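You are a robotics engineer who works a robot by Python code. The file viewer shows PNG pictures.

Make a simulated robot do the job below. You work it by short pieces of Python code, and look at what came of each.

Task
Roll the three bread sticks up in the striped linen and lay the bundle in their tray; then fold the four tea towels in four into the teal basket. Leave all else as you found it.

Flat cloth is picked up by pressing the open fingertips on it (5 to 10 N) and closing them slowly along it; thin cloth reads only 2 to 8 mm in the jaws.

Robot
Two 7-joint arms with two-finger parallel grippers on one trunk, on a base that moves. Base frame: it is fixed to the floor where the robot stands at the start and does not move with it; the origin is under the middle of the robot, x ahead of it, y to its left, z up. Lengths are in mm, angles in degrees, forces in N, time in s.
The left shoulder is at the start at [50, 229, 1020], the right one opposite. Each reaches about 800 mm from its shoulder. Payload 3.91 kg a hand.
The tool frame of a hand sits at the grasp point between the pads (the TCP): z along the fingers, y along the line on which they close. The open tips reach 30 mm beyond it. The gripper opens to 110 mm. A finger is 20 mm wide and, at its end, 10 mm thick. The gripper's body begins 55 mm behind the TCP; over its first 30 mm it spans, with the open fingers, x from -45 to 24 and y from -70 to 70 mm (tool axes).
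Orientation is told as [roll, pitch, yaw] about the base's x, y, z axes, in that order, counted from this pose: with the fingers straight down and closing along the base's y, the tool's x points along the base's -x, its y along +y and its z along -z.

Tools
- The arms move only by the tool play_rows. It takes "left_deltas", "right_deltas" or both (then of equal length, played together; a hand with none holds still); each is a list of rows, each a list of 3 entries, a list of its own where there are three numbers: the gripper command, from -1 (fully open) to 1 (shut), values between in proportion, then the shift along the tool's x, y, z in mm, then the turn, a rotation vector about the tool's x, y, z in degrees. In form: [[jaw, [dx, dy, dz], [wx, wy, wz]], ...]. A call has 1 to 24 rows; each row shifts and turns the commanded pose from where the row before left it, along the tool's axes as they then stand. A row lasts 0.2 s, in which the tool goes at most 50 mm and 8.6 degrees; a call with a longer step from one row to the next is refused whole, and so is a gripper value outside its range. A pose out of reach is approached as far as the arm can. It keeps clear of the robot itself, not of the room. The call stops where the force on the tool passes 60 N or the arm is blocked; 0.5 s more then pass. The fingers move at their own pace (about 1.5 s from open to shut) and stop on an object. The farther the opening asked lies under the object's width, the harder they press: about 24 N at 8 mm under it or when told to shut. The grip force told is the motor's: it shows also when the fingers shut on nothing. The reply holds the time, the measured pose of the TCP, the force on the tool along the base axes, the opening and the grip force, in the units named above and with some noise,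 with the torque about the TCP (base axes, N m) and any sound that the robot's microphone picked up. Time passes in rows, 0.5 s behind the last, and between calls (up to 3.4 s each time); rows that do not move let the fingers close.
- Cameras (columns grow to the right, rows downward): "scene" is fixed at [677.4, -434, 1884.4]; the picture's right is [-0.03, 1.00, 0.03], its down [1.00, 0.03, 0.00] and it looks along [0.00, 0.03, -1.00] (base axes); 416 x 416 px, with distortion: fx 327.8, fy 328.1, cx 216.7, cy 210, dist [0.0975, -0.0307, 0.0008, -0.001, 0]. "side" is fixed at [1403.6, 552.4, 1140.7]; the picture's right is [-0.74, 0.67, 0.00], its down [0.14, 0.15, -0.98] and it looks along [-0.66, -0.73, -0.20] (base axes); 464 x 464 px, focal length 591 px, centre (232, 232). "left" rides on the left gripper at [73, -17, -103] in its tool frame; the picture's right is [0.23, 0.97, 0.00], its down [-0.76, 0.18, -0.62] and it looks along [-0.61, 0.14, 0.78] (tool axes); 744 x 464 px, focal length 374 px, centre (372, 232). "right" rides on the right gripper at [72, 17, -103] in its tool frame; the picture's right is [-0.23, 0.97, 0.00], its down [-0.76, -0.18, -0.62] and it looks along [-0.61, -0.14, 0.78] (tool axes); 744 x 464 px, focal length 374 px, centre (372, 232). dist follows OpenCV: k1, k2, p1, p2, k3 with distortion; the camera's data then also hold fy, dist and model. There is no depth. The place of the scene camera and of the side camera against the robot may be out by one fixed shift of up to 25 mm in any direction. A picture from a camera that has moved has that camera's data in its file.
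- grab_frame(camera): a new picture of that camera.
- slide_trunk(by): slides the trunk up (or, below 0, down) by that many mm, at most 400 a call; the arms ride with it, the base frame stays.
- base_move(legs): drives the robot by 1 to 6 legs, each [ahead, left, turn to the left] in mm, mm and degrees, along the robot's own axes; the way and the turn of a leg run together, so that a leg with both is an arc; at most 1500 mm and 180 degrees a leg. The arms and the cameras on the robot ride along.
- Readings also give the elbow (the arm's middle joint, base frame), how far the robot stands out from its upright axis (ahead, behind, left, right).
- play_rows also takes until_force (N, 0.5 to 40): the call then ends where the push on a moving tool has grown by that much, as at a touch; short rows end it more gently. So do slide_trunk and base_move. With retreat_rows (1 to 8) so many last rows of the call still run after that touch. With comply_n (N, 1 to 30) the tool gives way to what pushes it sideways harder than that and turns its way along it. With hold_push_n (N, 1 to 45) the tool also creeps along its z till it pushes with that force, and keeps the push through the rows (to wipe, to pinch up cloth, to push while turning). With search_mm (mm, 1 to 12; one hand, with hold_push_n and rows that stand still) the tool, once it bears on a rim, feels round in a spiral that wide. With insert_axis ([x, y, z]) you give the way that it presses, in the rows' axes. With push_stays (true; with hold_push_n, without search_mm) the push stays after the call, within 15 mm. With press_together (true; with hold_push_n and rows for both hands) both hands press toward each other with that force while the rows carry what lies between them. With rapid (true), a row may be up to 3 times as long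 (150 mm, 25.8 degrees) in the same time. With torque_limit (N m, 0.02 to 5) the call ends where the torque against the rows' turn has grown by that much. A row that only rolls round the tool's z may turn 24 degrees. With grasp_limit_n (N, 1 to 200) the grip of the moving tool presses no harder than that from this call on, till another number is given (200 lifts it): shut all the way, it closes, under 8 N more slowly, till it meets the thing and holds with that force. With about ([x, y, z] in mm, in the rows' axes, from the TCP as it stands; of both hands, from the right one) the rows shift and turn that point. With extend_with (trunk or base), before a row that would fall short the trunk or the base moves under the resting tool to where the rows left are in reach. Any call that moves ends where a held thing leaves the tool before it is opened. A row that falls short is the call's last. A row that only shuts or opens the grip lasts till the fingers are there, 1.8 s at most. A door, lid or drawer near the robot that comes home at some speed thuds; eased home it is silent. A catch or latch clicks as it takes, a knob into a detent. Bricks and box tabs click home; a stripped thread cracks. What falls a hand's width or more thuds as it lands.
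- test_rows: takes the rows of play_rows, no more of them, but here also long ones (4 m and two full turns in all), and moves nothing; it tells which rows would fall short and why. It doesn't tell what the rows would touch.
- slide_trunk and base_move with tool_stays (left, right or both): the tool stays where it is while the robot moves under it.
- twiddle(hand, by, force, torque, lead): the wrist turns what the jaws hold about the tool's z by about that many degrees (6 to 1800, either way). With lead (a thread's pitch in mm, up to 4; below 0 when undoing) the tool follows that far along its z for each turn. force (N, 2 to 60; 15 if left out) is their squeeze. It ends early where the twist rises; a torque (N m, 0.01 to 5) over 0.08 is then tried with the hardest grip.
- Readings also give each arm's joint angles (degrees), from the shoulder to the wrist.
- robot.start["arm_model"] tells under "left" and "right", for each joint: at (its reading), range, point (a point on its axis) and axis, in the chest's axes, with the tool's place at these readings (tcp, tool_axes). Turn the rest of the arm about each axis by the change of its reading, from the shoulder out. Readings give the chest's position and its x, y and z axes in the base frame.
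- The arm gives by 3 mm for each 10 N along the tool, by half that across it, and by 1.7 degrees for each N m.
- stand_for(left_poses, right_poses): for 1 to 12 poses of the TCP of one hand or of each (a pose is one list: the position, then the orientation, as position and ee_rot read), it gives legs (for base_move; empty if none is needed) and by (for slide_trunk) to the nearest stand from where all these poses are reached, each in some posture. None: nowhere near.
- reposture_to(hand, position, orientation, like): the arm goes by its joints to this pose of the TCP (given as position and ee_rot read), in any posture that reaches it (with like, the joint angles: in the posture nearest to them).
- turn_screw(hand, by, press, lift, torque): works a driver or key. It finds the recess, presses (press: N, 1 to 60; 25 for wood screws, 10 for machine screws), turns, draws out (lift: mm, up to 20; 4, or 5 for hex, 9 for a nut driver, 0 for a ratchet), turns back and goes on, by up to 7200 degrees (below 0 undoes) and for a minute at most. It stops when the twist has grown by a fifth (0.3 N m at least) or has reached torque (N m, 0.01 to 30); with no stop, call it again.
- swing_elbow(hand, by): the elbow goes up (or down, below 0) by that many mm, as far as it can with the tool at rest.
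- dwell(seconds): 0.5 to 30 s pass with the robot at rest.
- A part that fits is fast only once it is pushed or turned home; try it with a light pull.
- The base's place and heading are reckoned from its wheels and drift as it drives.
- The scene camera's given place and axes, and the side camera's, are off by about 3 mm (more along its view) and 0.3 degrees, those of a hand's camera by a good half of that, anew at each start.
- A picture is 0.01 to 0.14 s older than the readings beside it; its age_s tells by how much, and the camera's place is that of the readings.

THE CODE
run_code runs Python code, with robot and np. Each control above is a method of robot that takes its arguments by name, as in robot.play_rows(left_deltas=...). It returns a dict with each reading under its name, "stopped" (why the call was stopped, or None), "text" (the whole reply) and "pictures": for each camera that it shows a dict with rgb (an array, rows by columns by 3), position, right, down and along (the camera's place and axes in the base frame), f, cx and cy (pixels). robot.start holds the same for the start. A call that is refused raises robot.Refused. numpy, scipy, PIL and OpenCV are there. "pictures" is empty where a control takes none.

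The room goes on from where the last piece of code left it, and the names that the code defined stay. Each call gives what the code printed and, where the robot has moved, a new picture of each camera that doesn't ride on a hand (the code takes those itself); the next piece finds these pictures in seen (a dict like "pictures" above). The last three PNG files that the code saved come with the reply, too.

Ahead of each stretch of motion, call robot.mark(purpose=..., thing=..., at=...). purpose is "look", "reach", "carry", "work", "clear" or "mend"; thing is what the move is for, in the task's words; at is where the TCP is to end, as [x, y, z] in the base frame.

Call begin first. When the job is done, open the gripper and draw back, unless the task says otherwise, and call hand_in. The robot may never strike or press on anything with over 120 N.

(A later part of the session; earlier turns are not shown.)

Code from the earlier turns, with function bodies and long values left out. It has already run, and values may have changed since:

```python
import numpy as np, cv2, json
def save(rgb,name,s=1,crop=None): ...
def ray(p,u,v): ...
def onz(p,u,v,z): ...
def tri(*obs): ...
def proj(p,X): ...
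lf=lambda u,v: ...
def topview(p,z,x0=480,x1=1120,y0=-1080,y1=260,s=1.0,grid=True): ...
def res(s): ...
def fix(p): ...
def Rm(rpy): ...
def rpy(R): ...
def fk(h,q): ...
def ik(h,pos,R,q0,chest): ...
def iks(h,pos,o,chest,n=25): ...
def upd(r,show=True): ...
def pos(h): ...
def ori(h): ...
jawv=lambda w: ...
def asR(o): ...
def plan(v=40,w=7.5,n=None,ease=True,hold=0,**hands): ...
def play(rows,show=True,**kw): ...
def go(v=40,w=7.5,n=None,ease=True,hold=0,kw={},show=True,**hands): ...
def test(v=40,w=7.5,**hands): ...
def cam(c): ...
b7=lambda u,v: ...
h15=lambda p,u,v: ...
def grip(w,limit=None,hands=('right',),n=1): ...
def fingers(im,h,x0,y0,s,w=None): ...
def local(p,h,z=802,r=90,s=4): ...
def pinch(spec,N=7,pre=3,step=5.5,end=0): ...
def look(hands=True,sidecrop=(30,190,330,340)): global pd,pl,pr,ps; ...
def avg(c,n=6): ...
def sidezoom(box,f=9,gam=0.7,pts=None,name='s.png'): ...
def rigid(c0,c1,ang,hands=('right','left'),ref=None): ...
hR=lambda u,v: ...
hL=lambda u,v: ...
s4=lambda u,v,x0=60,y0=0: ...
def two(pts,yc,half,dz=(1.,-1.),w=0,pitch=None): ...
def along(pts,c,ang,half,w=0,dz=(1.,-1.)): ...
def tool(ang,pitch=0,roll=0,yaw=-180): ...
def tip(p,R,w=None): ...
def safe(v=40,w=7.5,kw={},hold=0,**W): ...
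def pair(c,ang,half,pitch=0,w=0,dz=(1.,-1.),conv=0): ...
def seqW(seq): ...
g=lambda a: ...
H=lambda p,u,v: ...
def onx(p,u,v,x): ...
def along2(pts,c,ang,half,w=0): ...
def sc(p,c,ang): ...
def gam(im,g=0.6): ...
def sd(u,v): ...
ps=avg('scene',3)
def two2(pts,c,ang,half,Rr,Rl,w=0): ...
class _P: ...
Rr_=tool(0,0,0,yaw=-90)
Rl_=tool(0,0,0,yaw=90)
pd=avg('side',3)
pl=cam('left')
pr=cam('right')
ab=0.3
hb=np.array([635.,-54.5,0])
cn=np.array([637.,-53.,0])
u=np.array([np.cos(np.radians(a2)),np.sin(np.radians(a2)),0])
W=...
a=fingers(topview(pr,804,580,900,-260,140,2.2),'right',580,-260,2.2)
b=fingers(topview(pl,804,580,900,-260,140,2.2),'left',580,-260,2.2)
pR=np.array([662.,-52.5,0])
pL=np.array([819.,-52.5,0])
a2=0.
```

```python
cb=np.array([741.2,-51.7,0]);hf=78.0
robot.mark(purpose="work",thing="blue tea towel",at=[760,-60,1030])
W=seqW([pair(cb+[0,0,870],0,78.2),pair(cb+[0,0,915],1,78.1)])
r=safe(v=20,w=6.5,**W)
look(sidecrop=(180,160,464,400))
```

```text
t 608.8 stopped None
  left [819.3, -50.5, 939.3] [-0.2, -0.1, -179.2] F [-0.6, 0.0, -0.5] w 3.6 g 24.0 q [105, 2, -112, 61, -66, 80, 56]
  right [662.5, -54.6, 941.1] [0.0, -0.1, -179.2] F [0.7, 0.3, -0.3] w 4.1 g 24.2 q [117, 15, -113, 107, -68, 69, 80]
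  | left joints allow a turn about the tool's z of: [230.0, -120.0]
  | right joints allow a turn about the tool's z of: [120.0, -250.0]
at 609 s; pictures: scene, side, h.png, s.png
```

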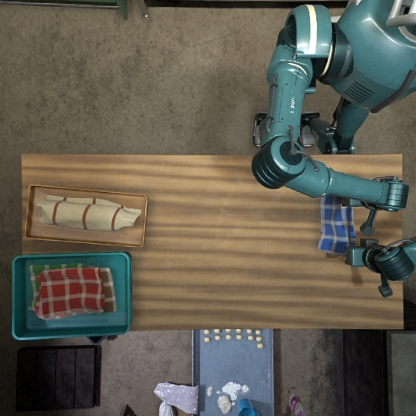

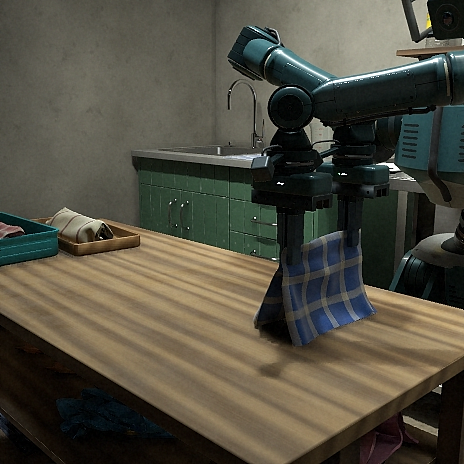

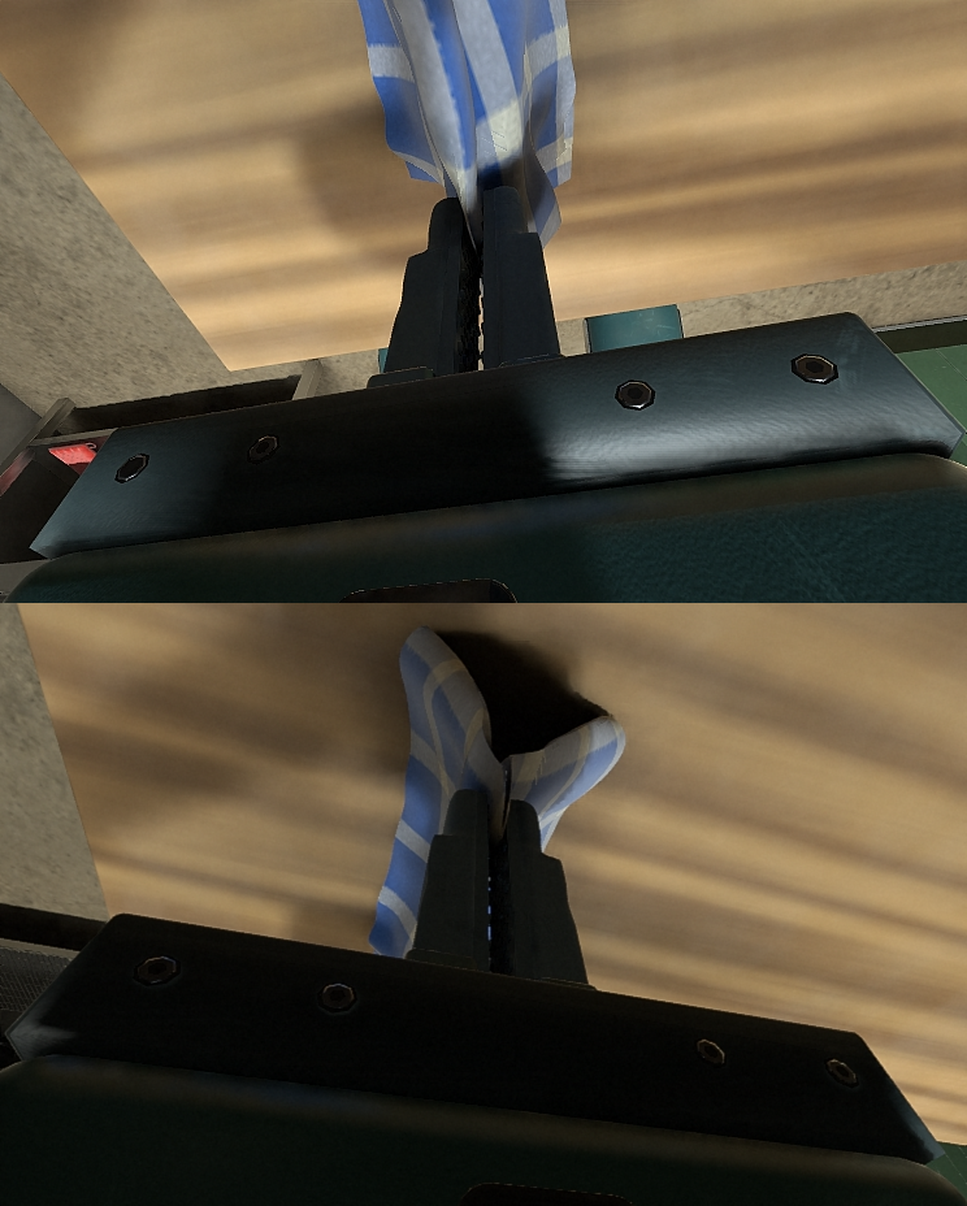

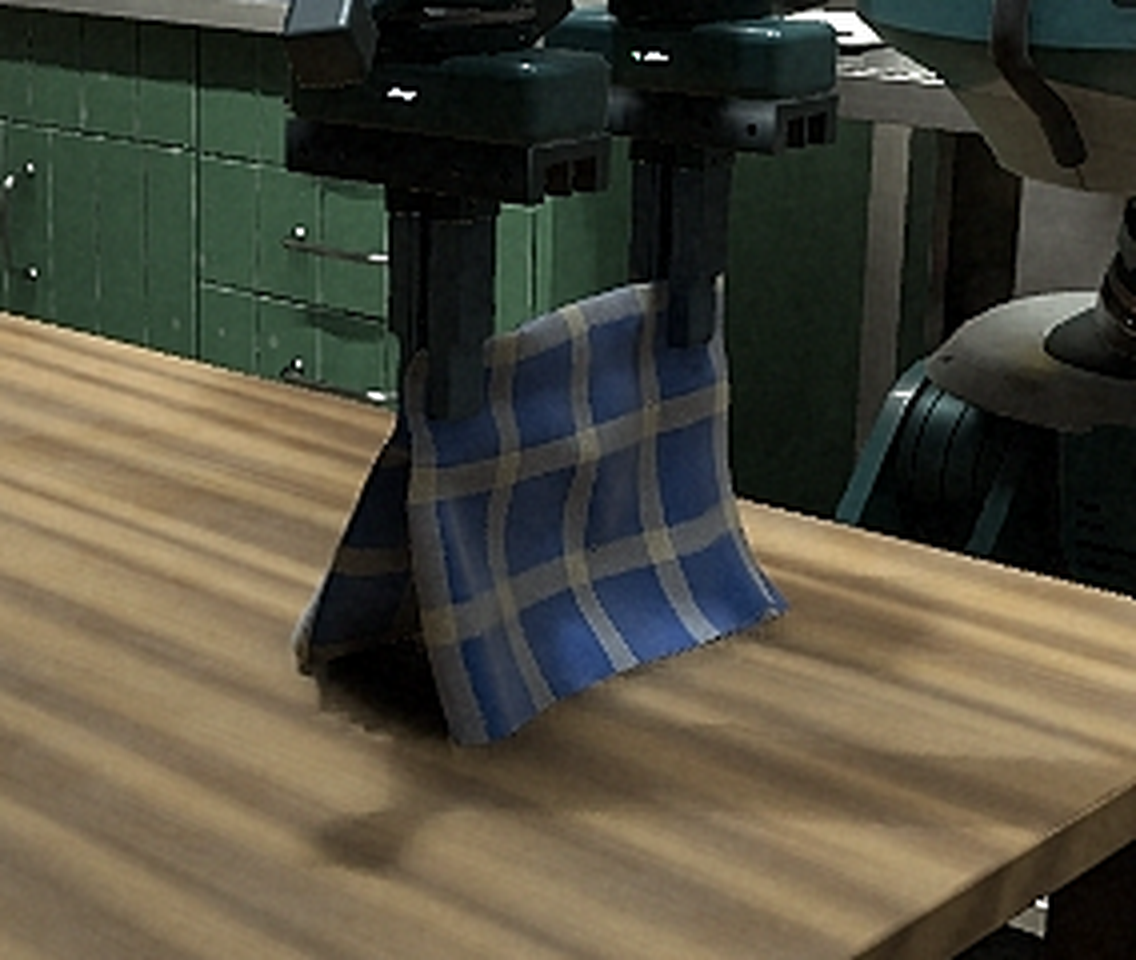

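```python
robot.mark(purpose="carry",thing="blue tea towel",at=[908,-65,1058])
W=seqW([pair([745,-53,950],6,hf),pair([775,-57,985],45,hf),pair([825,-61,1008],78,hf,-13),pair([875,-64,1022],88,hf,-26),pair([927,-65,1034],90,hf,-38)])
r=safe(v=24,w=6.5,**W)
look(sidecrop=(120,130,464,400))
```

```text
t 613.3 stopped None
  left [908.1, 12.7, 1056.3] [38.0, -0.3, -90.0] F [-0.7, -2.9, -0.2] w 3.5 g 23.9 q [127, 9, -128, 76, -81, 53, 156]
  right [908.8, -141.7, 1058.3] [37.6, -0.1, -89.7] F [0.5, 2.9, -0.6] w 4.1 g 23.9 q [114, 23, -107, 80, -99, 66, -30]
  | left joints allow a turn about the tool's z of: [320.0, -20.0]
  | right joints allow a turn about the tool's z of: [200.0, -140.0]
at 614 s; pictures: scene, side, h.png, s.png
```

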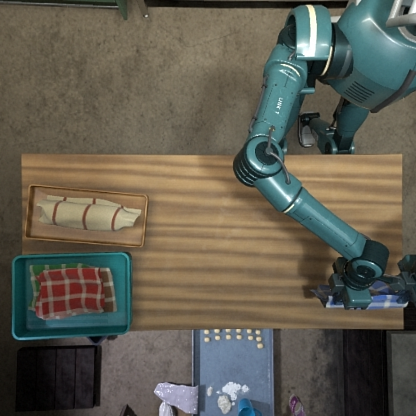

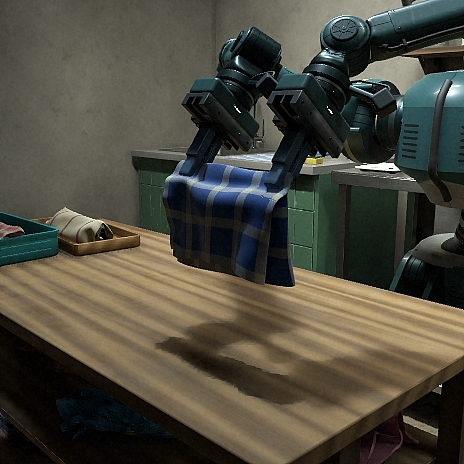

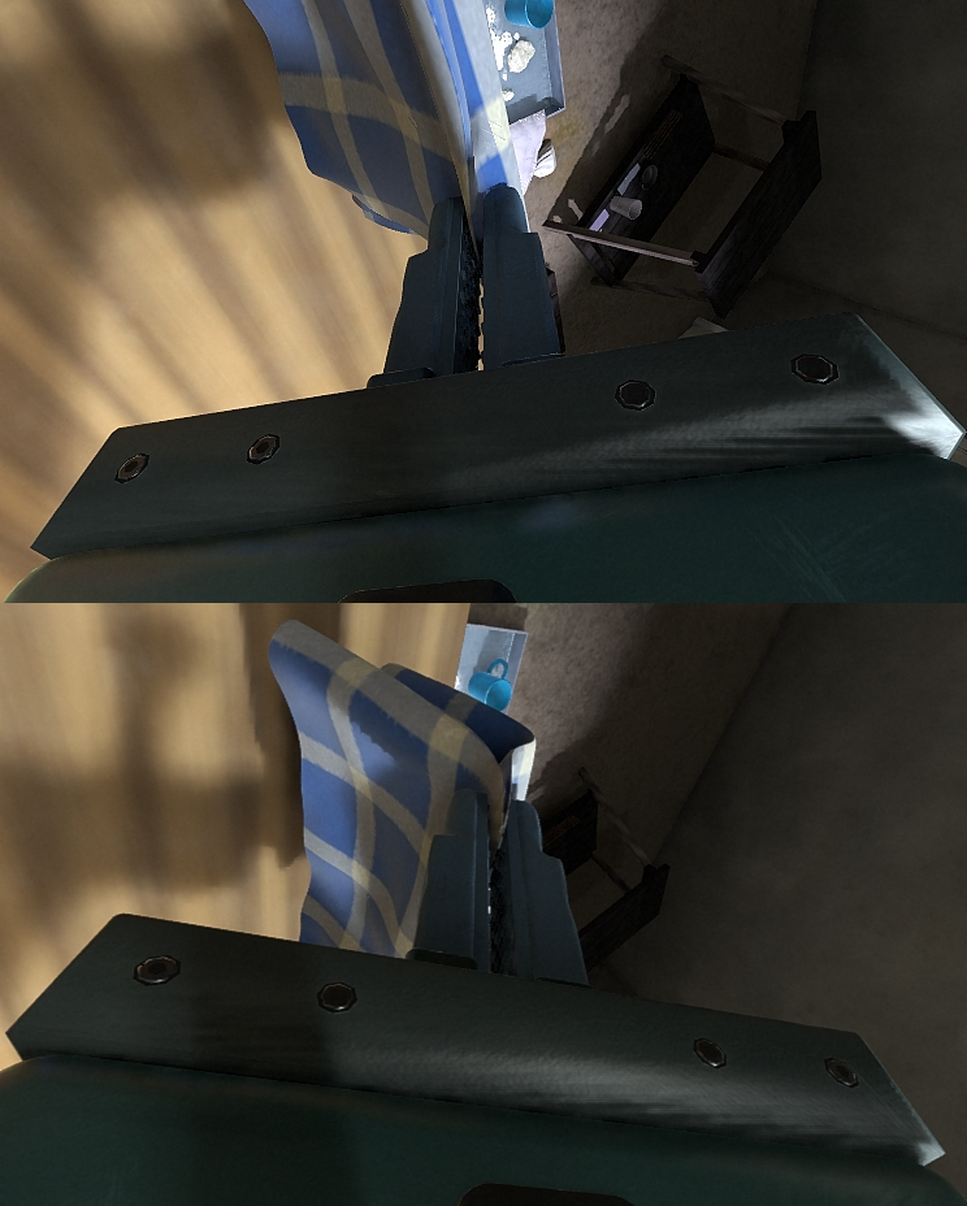

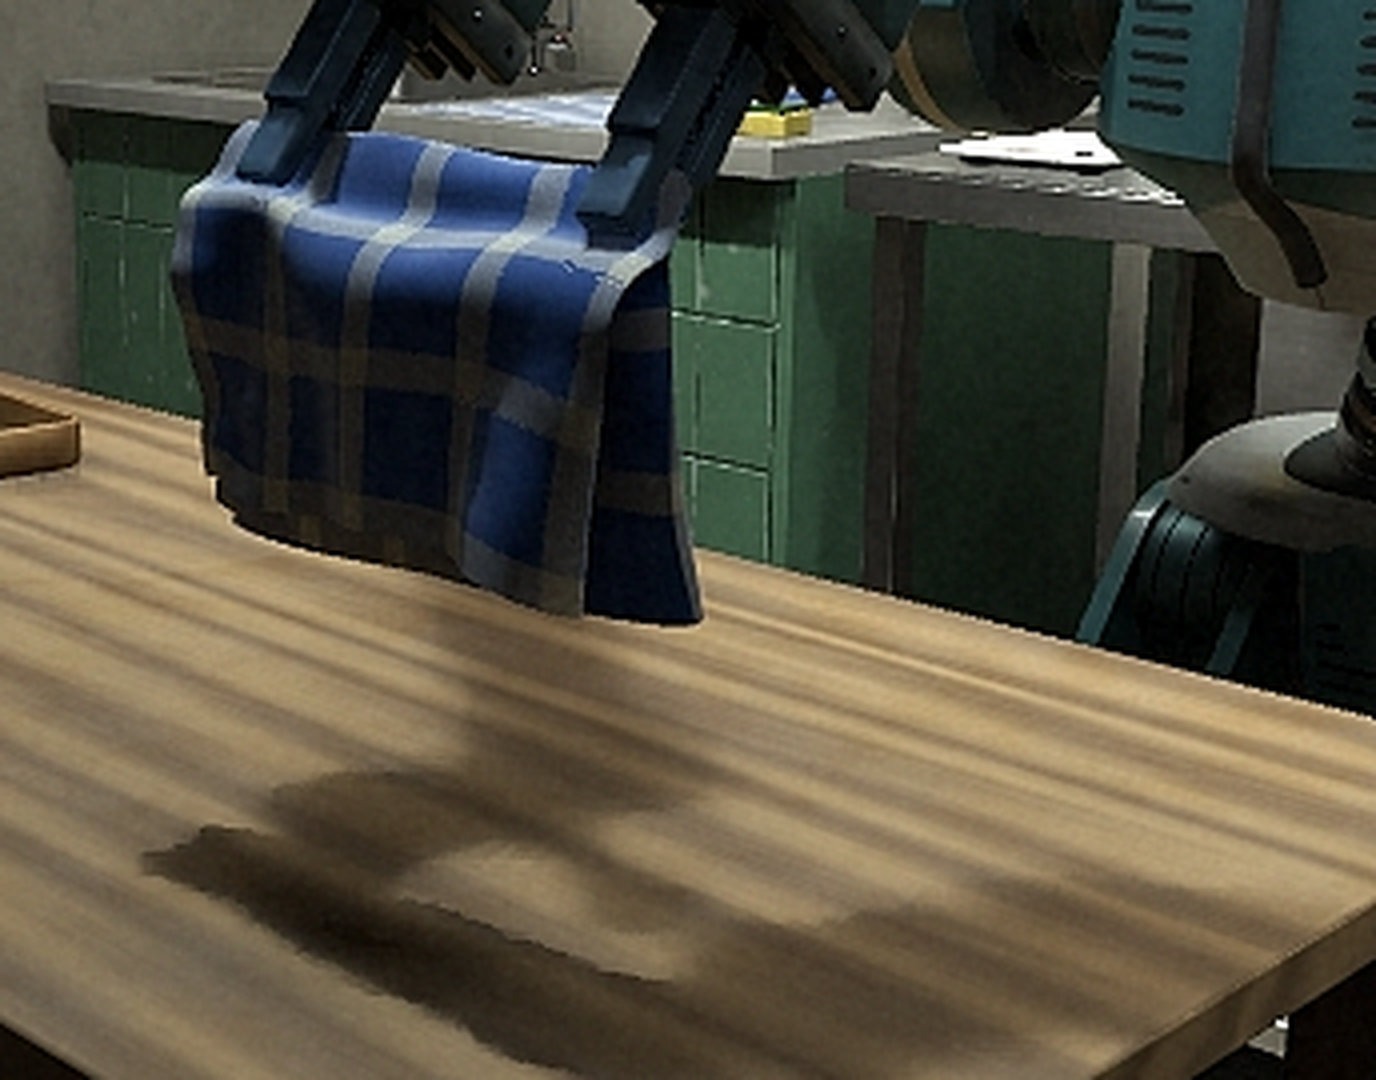

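```python
save(topview(ps,845,780,1100,-1050,-600,2.4),'p0.png',1)
robot.mark(purpose="carry",thing="blue tea towel",at=[908,-825,1058])
r=robot.base_move(legs=[[11,-760,0]]);upd(r)
print(r['text'][:900])
look(hands=False,sidecrop=None)
a=topview(pr,845,780,1120,-1080,-600,2.0);b=topview(pl,845,780,1120,-1080,-600,2.0)
save(np.vstack([a,b]),'t.png',1)
save(np.vstack([pr['rgb'],pl['rgb']]),'h.png',1.3)
```

```text
t 620.6 stopped None
  left [906.8, -732.8, 1056.8] [38.0, -0.3, -90.1] F [-0.6, -2.6, 0.0] w 3.5 g 24.2 q [126, 9, -128, 76, -81, 53, 155]
  right [906.6, -887.2, 1058.3] [37.6, -0.2, -89.8] F [0.6, 2.9, -0.3] w 4.1 g 23.5 q [114, 23, -107, 80, -99, 66, -30]
clock: 620.6
left_position: [906.8, -732.8, 1056.8]
left_ee_rot: [38.0, -0.3, -90.1]
left_ft_force: [-0.6, -2.6, 0.0]
left_ft_torque: [-0.11, -0.05, -0.04]
left_width: 3.5
left_gripper_force: 24.2
left_joint angles: [126.5, 9.0, -127.9, 76.0, -81.1, 53.0, 155.3]
left_elbow: [587.2, -520.2, 1272.8]
right_position: [906.6, -887.2, 1058.3]
right_ee_rot: [37.6, -0.2, -89.8]
right_ft_force: [0.6, 2.9, -0.3]
right_ft_torque: [0.09, 0.09, 0.05]
right_width: 4.1
right_gripper_force: 23.5
right_joint angles: [114.2, 22.7, -107.0, 79.6, -98.7, 65.8, -30.4]
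right_elbow: [592.0, -1112.9, 1213.8]
trunk travel left (down, up): [-319.0, 184.0]
robot x, y, heading: [275.8, -775.4, -0.7]
stands out: [660.0, 300.0, 330.0, 400.0]
chest position: [277.4, -777.0, 1099.3]
chest axes: [[0.9999, -0.0159, 0.0001], [0.0159, 0.9999, -0.0003], [-0.0001, 0.0003, 1.0]]
at 621 s; pictures: scene, side, p0.png, t.png, h.png
```

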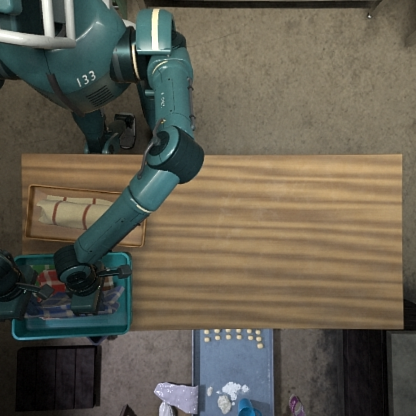

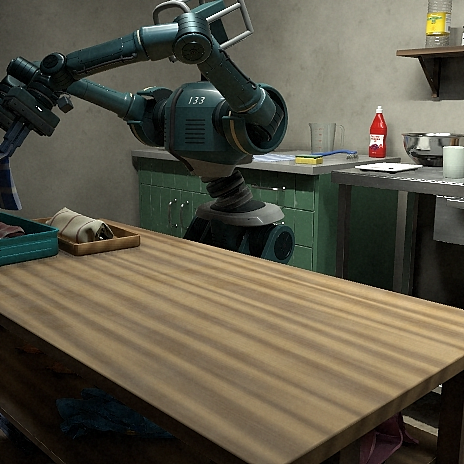

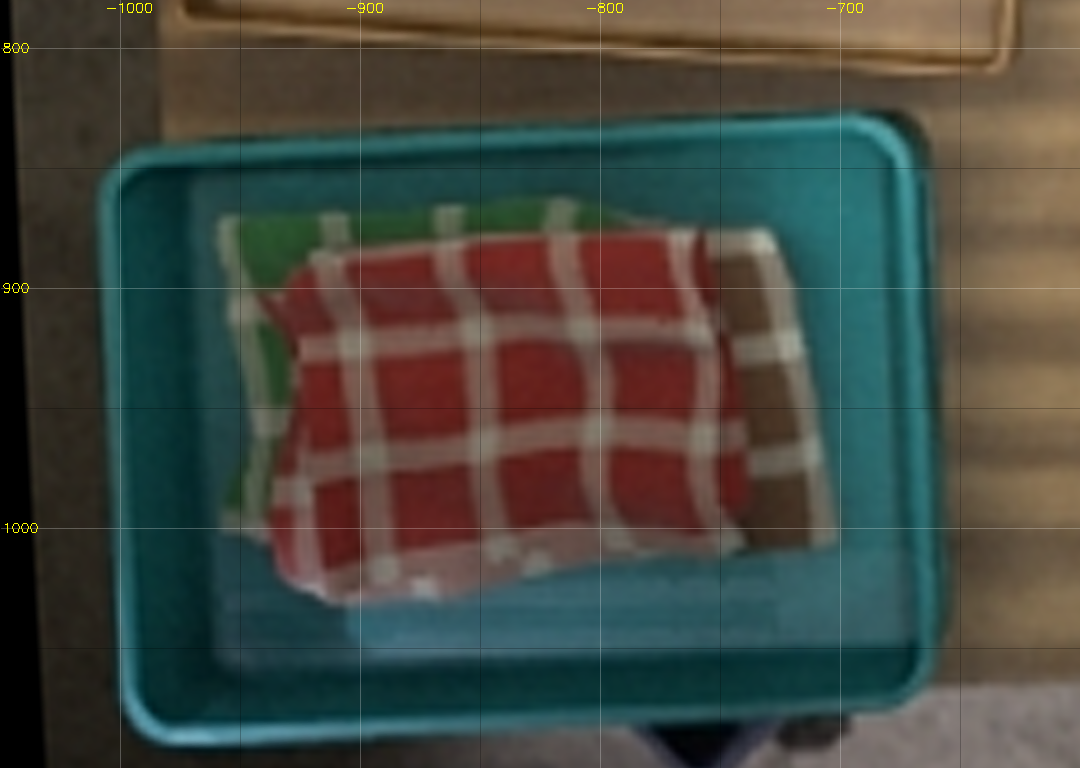

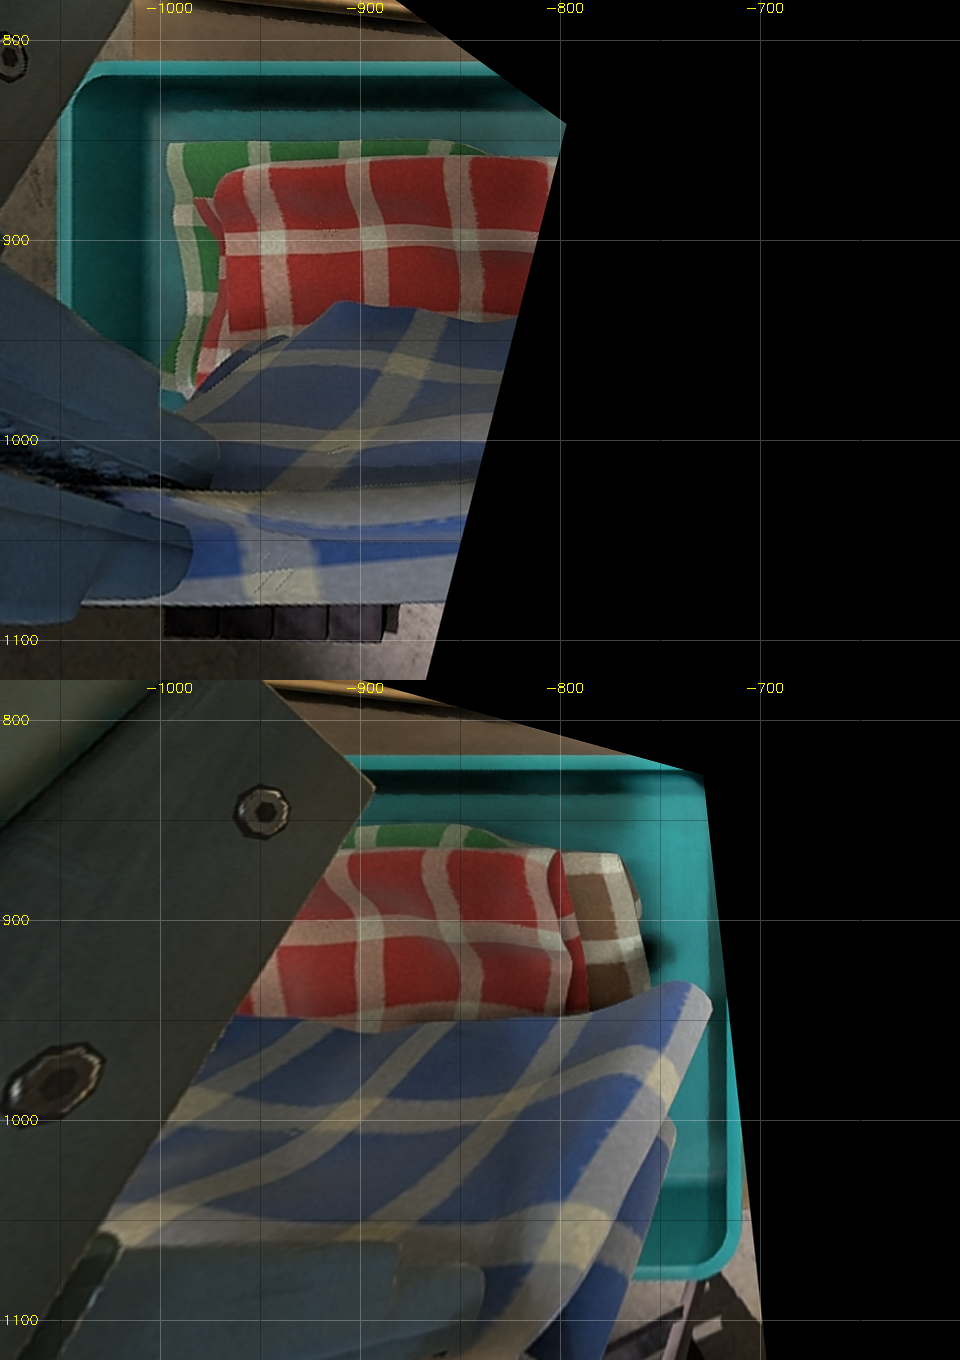

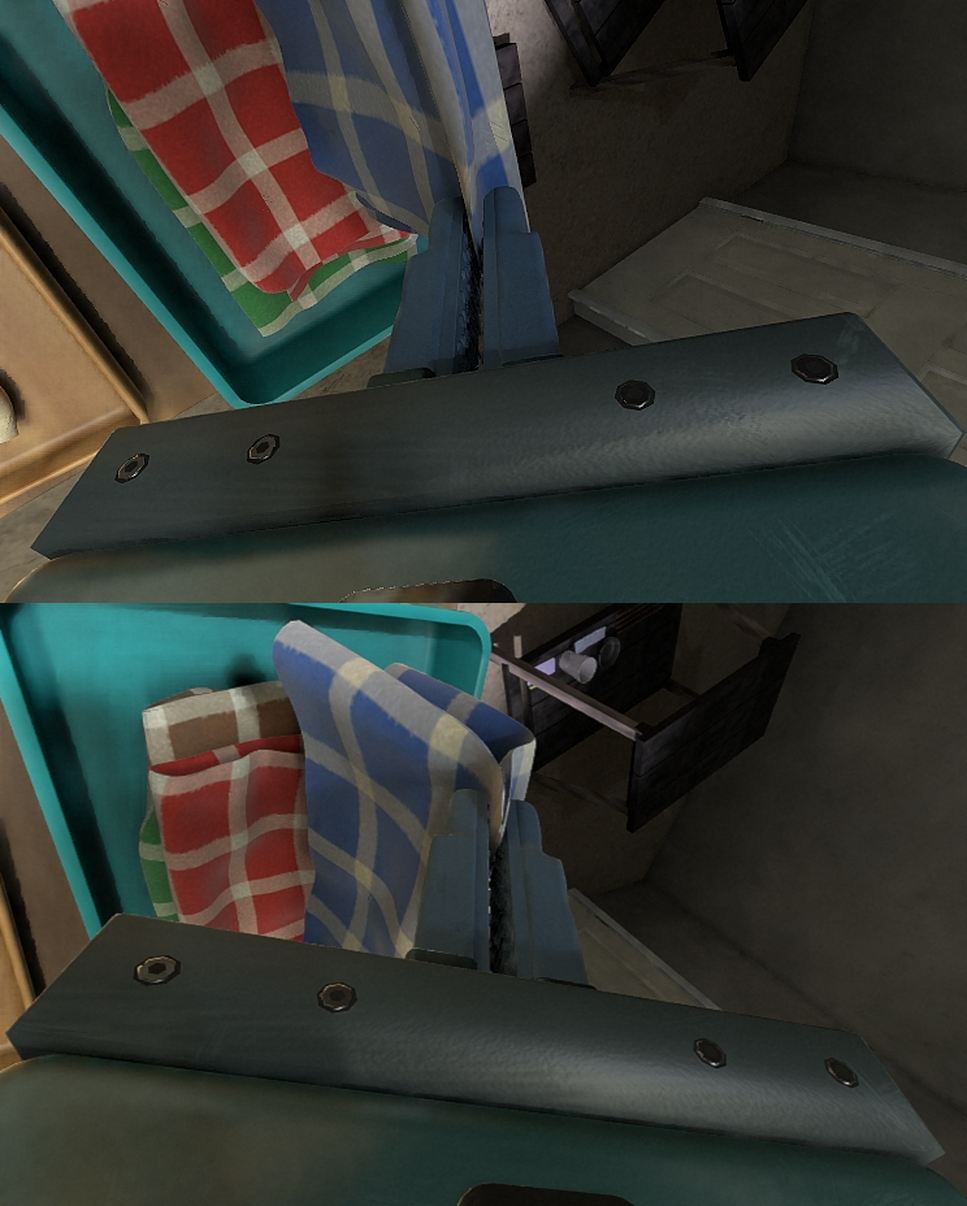

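```python
print(pr['position'],pl['position'])
a=topview(pr,870,780,1120,-1080,-600,2.0);b=topview(pl,870,780,1120,-1080,-600,2.0)
save(np.vstack([a,b]),'t.png',1)
save(pd['rgb'],'s.png',6,(0,90,150,290))
yc=-846.
W=seqW([pair([968,yc+8,1027],90.3,hf,-46),pair([996,yc,1000],90.3,hf,-49),pair([990,yc,971],90.3,hf,-46),pair([942,yc,916],90.3,hf,-37),pair([893,yc,869],90.3,hf,-29)])
rows=plan(v=18,w=6,**W);print(len(rows['left_deltas']));print(robot.test_rows(**rows)['text'][:600])
```

```text
[ 857.2 -814.2 1150.4] [ 830.8 -659.1 1128.4]
16
every row is in reach
at 621 s; pictures: scene, side, t.png, s.png
```

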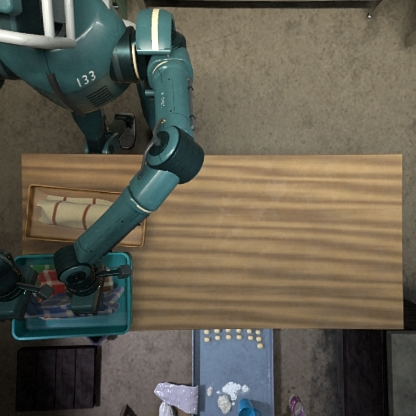

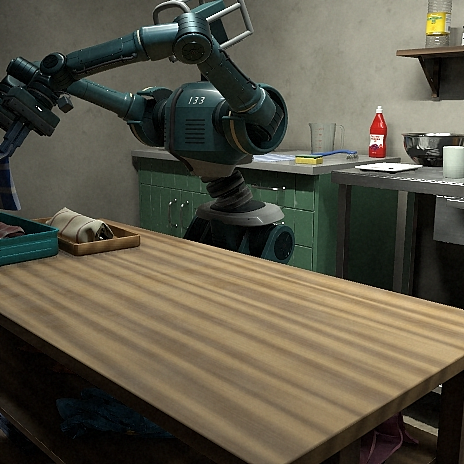

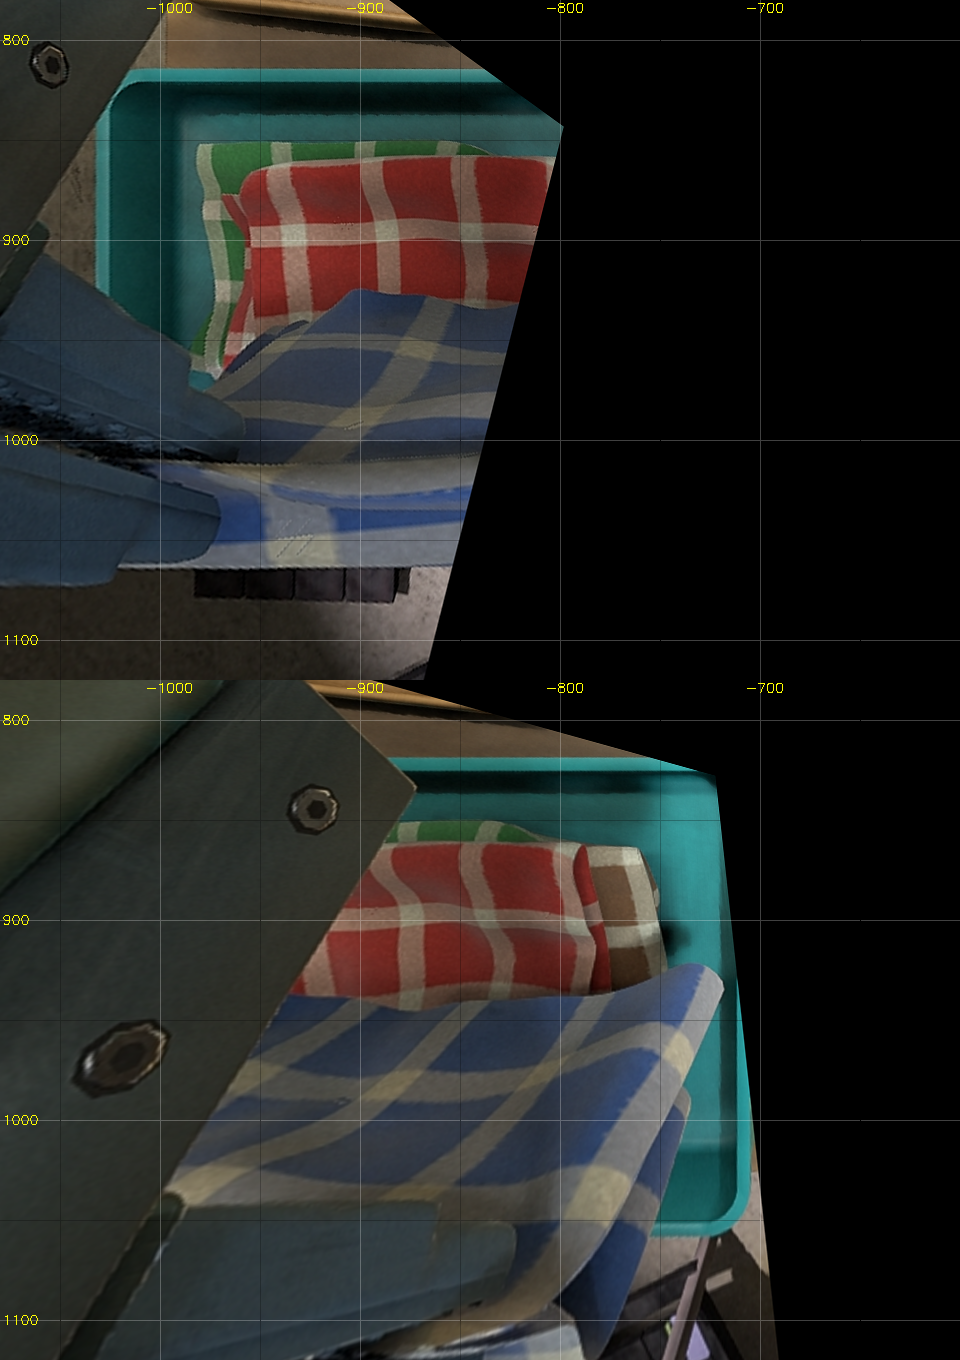

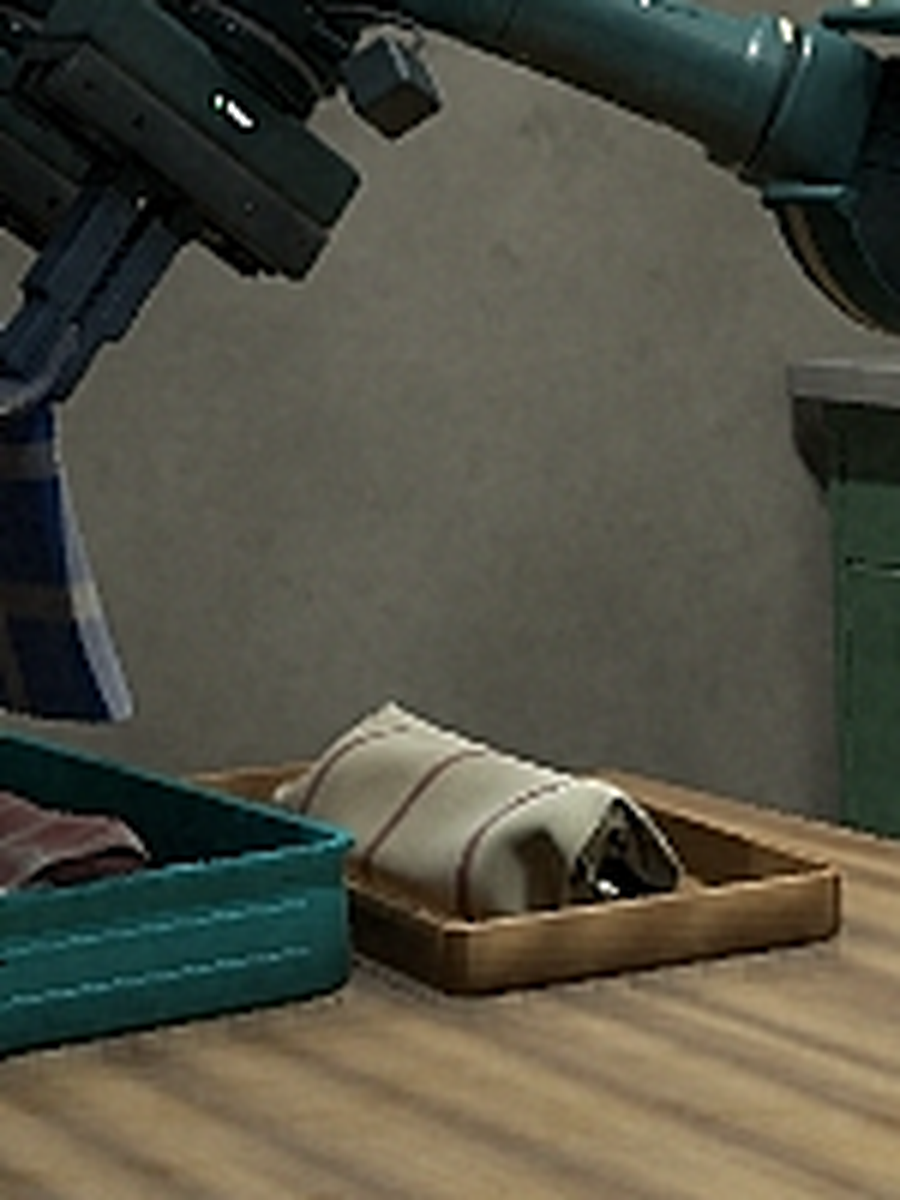

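```python
yc=-846.
W=seqW([pair([970,yc+10,1028],90.2,hf,-46),pair([999,yc,1003],90.2,hf,-49),pair([986,yc,974],90.2,hf,-46),pair([937,yc,917],90.2,hf,-37),pair([889,yc,870],90.2,hf,-29)])
robot.mark(purpose="carry",thing="blue tea towel",at=[875,-846,896])
r=safe(v=18,w=6,**W)
look(sidecrop=None)
save(pd['rgb'],'s.png',6,(0,130,150,290))
```

```text
t 625.0 stopped None
  left [873.7, -768.8, 894.9] [29.1, -0.1, -90.0] F [-0.2, -3.0, 0.3] w 3.5 g 24.1 q [107, 6, -123, 77, -96, 54, 167]
  right [875.1, -923.7, 896.8] [29.2, 0.4, -89.8] F [0.4, 3.6, -0.3] w 4.1 g 24.1 q [102, 29, -114, 88, -106, 57, -24]
  | left joints allow a turn about the tool's z of: [340.0, 0.0]
  | right joints allow a turn about the tool's z of: [230.0, -150.0]
at 625 s; pictures: scene, side, h.png, s.png
```

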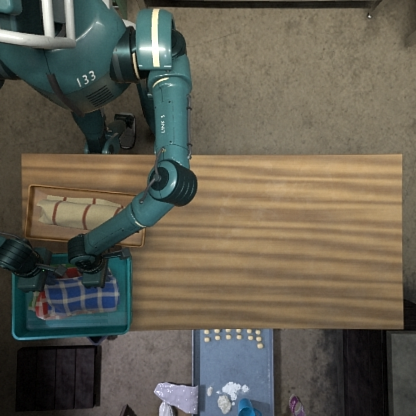

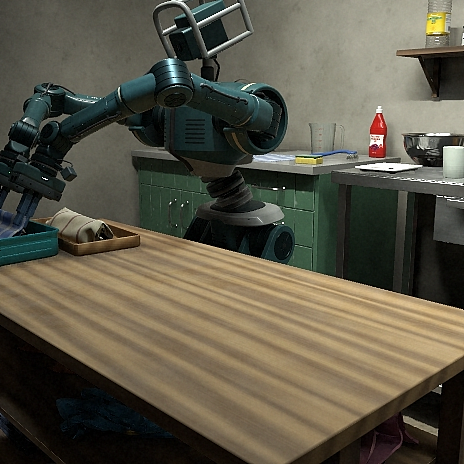

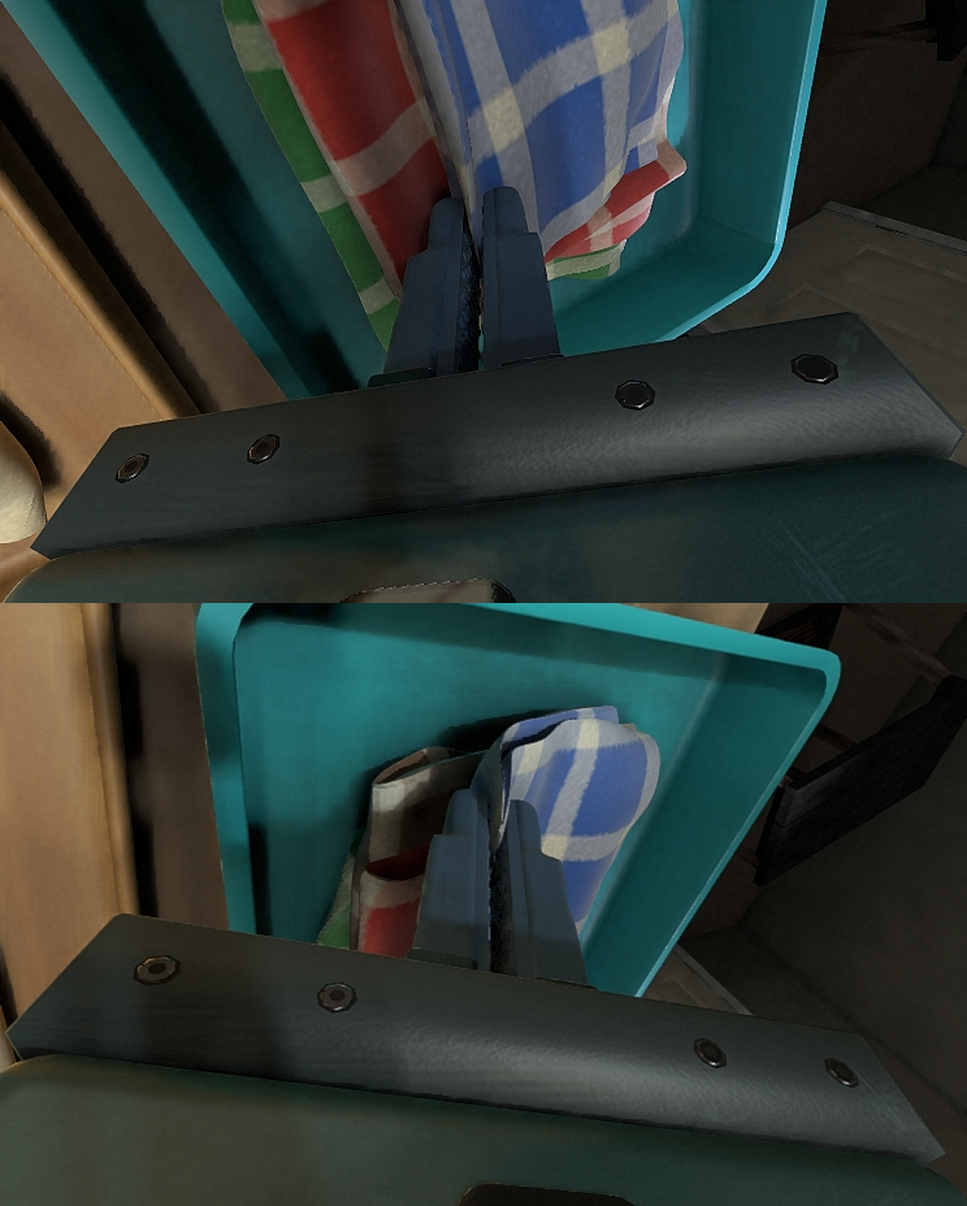

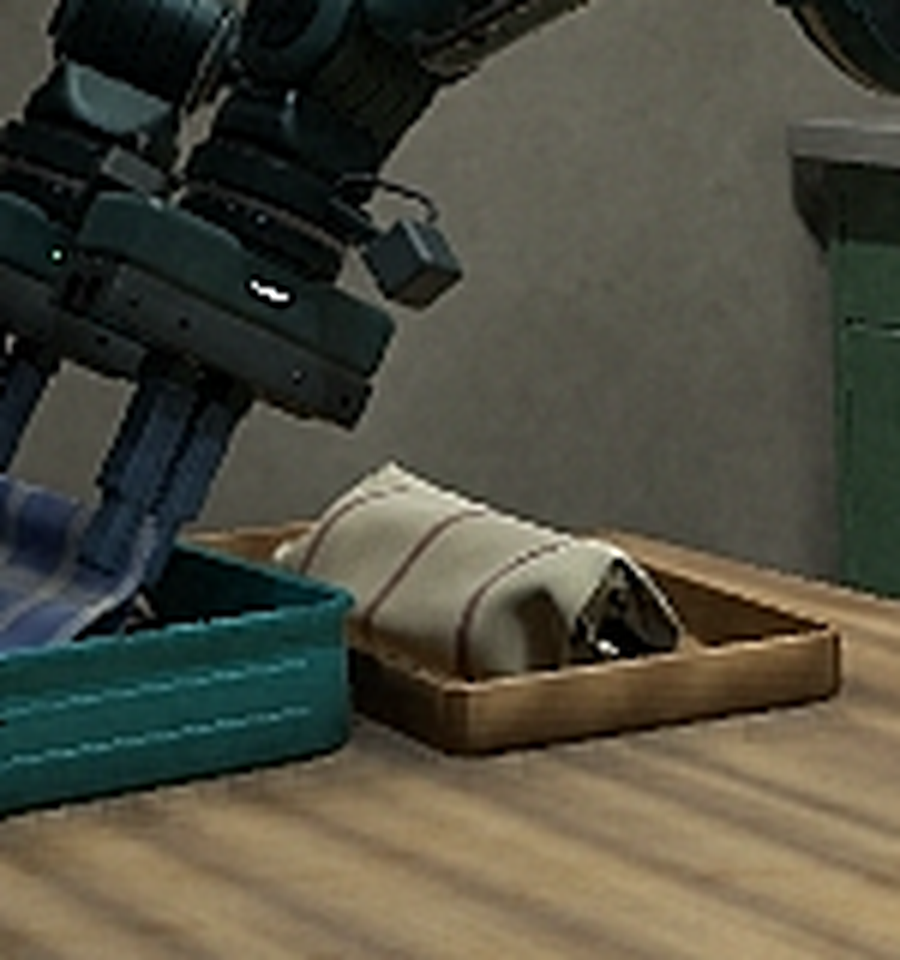

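```python
a=topview(pr,850,800,1080,-1060,-680,2.4);b=topview(pl,850,800,1080,-1060,-680,2.4)
save(np.vstack([a,b]),'t.png',1)
save(topview(avg('scene') if False else ps,850,780,1100,-1050,-600,2.4),'p0.png',1)
```

```text
at 625 s; pictures: t.png, p0.png
```

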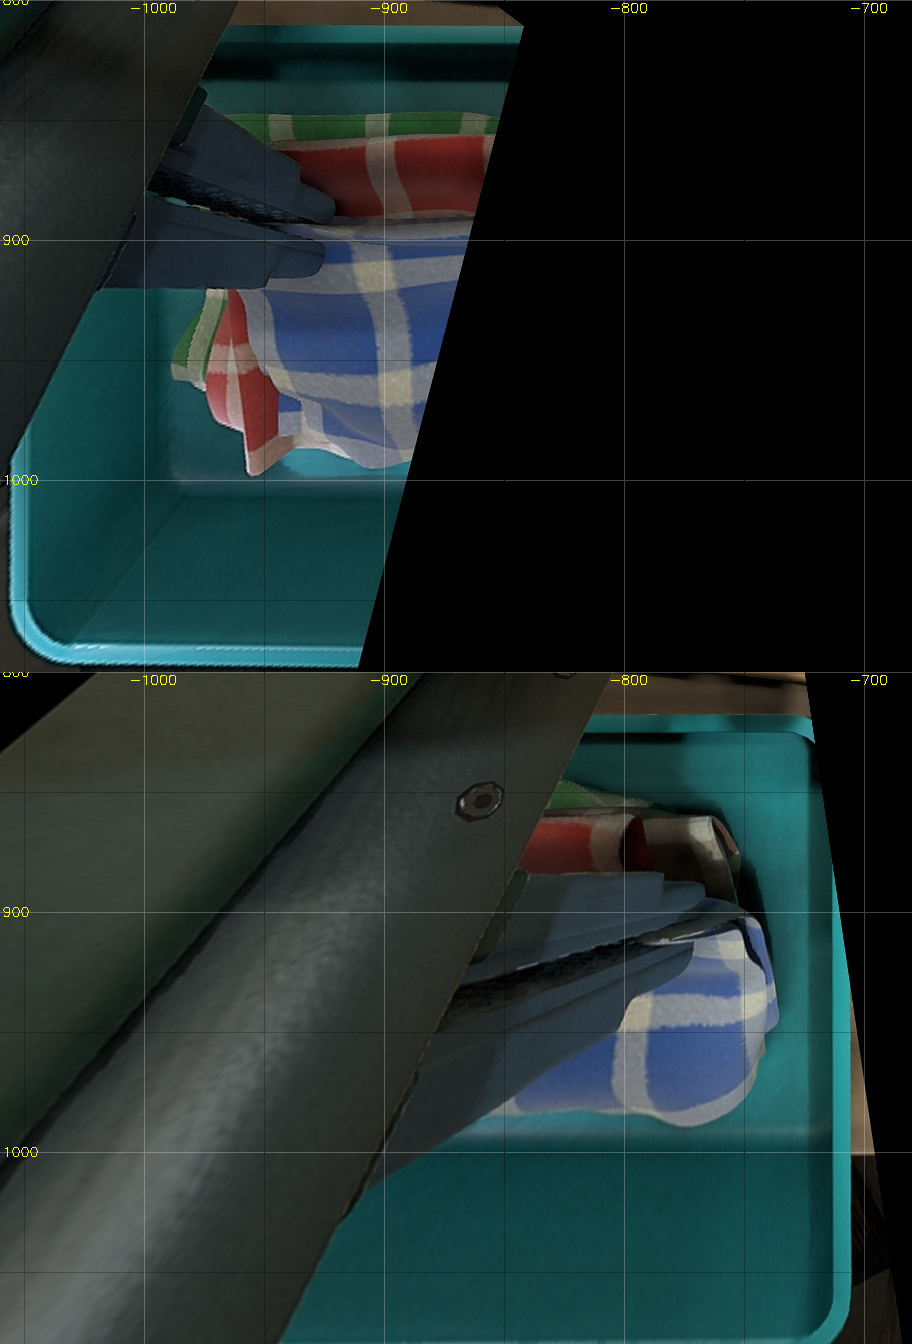

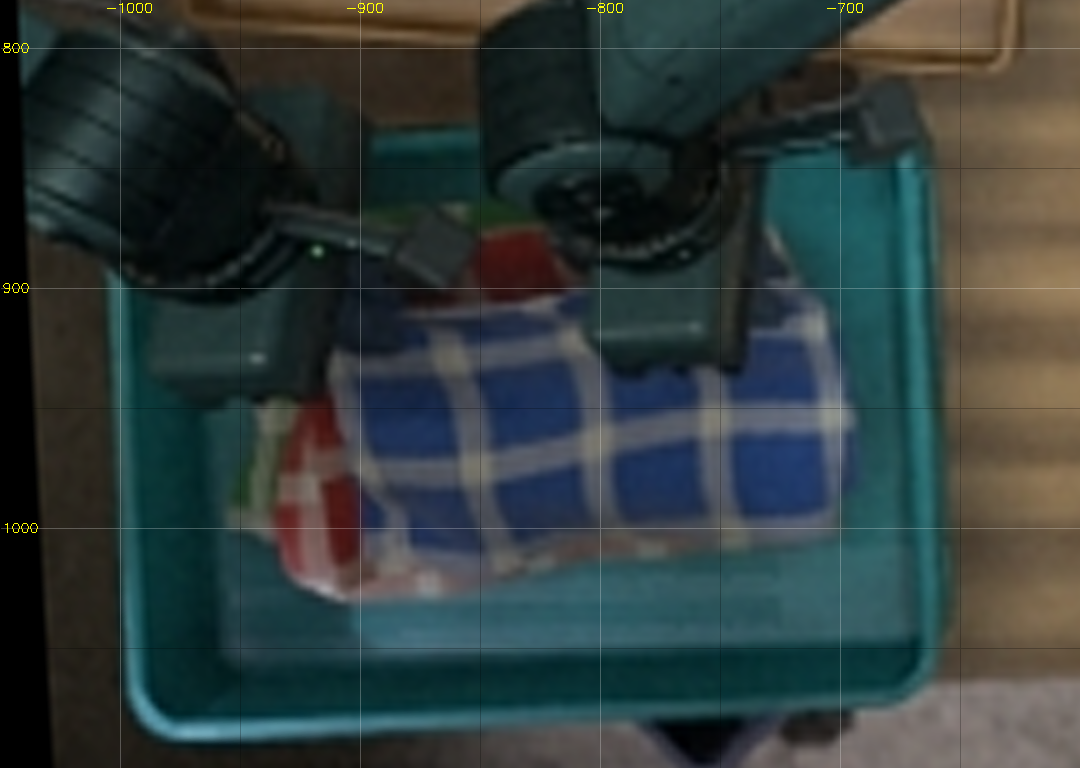

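```python
W=seqW([pair([882,yc,864],90.2,hf,-30,w=16),pair([874,yc,865],90.2,hf,-30,w=30),pair([864,yc+1,888],90.2,hf,-25,w=32),pair([842,yc+6,936],90.2,hf+5,-16,w=36)])
rows=plan(v=[4,6,14,26],ease=False,**W);t=robot.test_rows(**rows)['text'];print(len(rows['left_deltas']),t[:700])
if 'every row is in reach' in t:
    robot.mark(purpose="clear",thing="blue tea towel",at=[834,-840,965])
    r=play(rows)
    look(sidecrop=None)
    save(pd['rgb'],'s.png',6,(0,130,150,290))
    a=topview(pr,855,800,1080,-1060,-680,2.4);b=topview(pl,855,800,1080,-1060,-680,2.4)
    save(np.vstack([a,b]),'t.png',1)
```

```text
8 every row is in reach
t 627.5 stopped None
  left [833.6, -756.8, 964.6] [15.8, 0.1, -89.5] F [-0.4, 0.2, 0.0] w 35.6 g 0.1 q [112, 11, -113, 78, -80, 70, 155]
  right [834.1, -923.6, 966.2] [15.7, -0.4, -89.7] F [0.4, 0.3, -0.4] w 37.1 g 0.0 q [109, 30, -108, 87, -86, 74, -35]
  | left joints allow a turn about the tool's z of: [320.0, -20.0]
  | right joints allow a turn about the tool's z of: [210.0, -130.0]
at 628 s; pictures: scene, side, h.png, s.png, t.png
```

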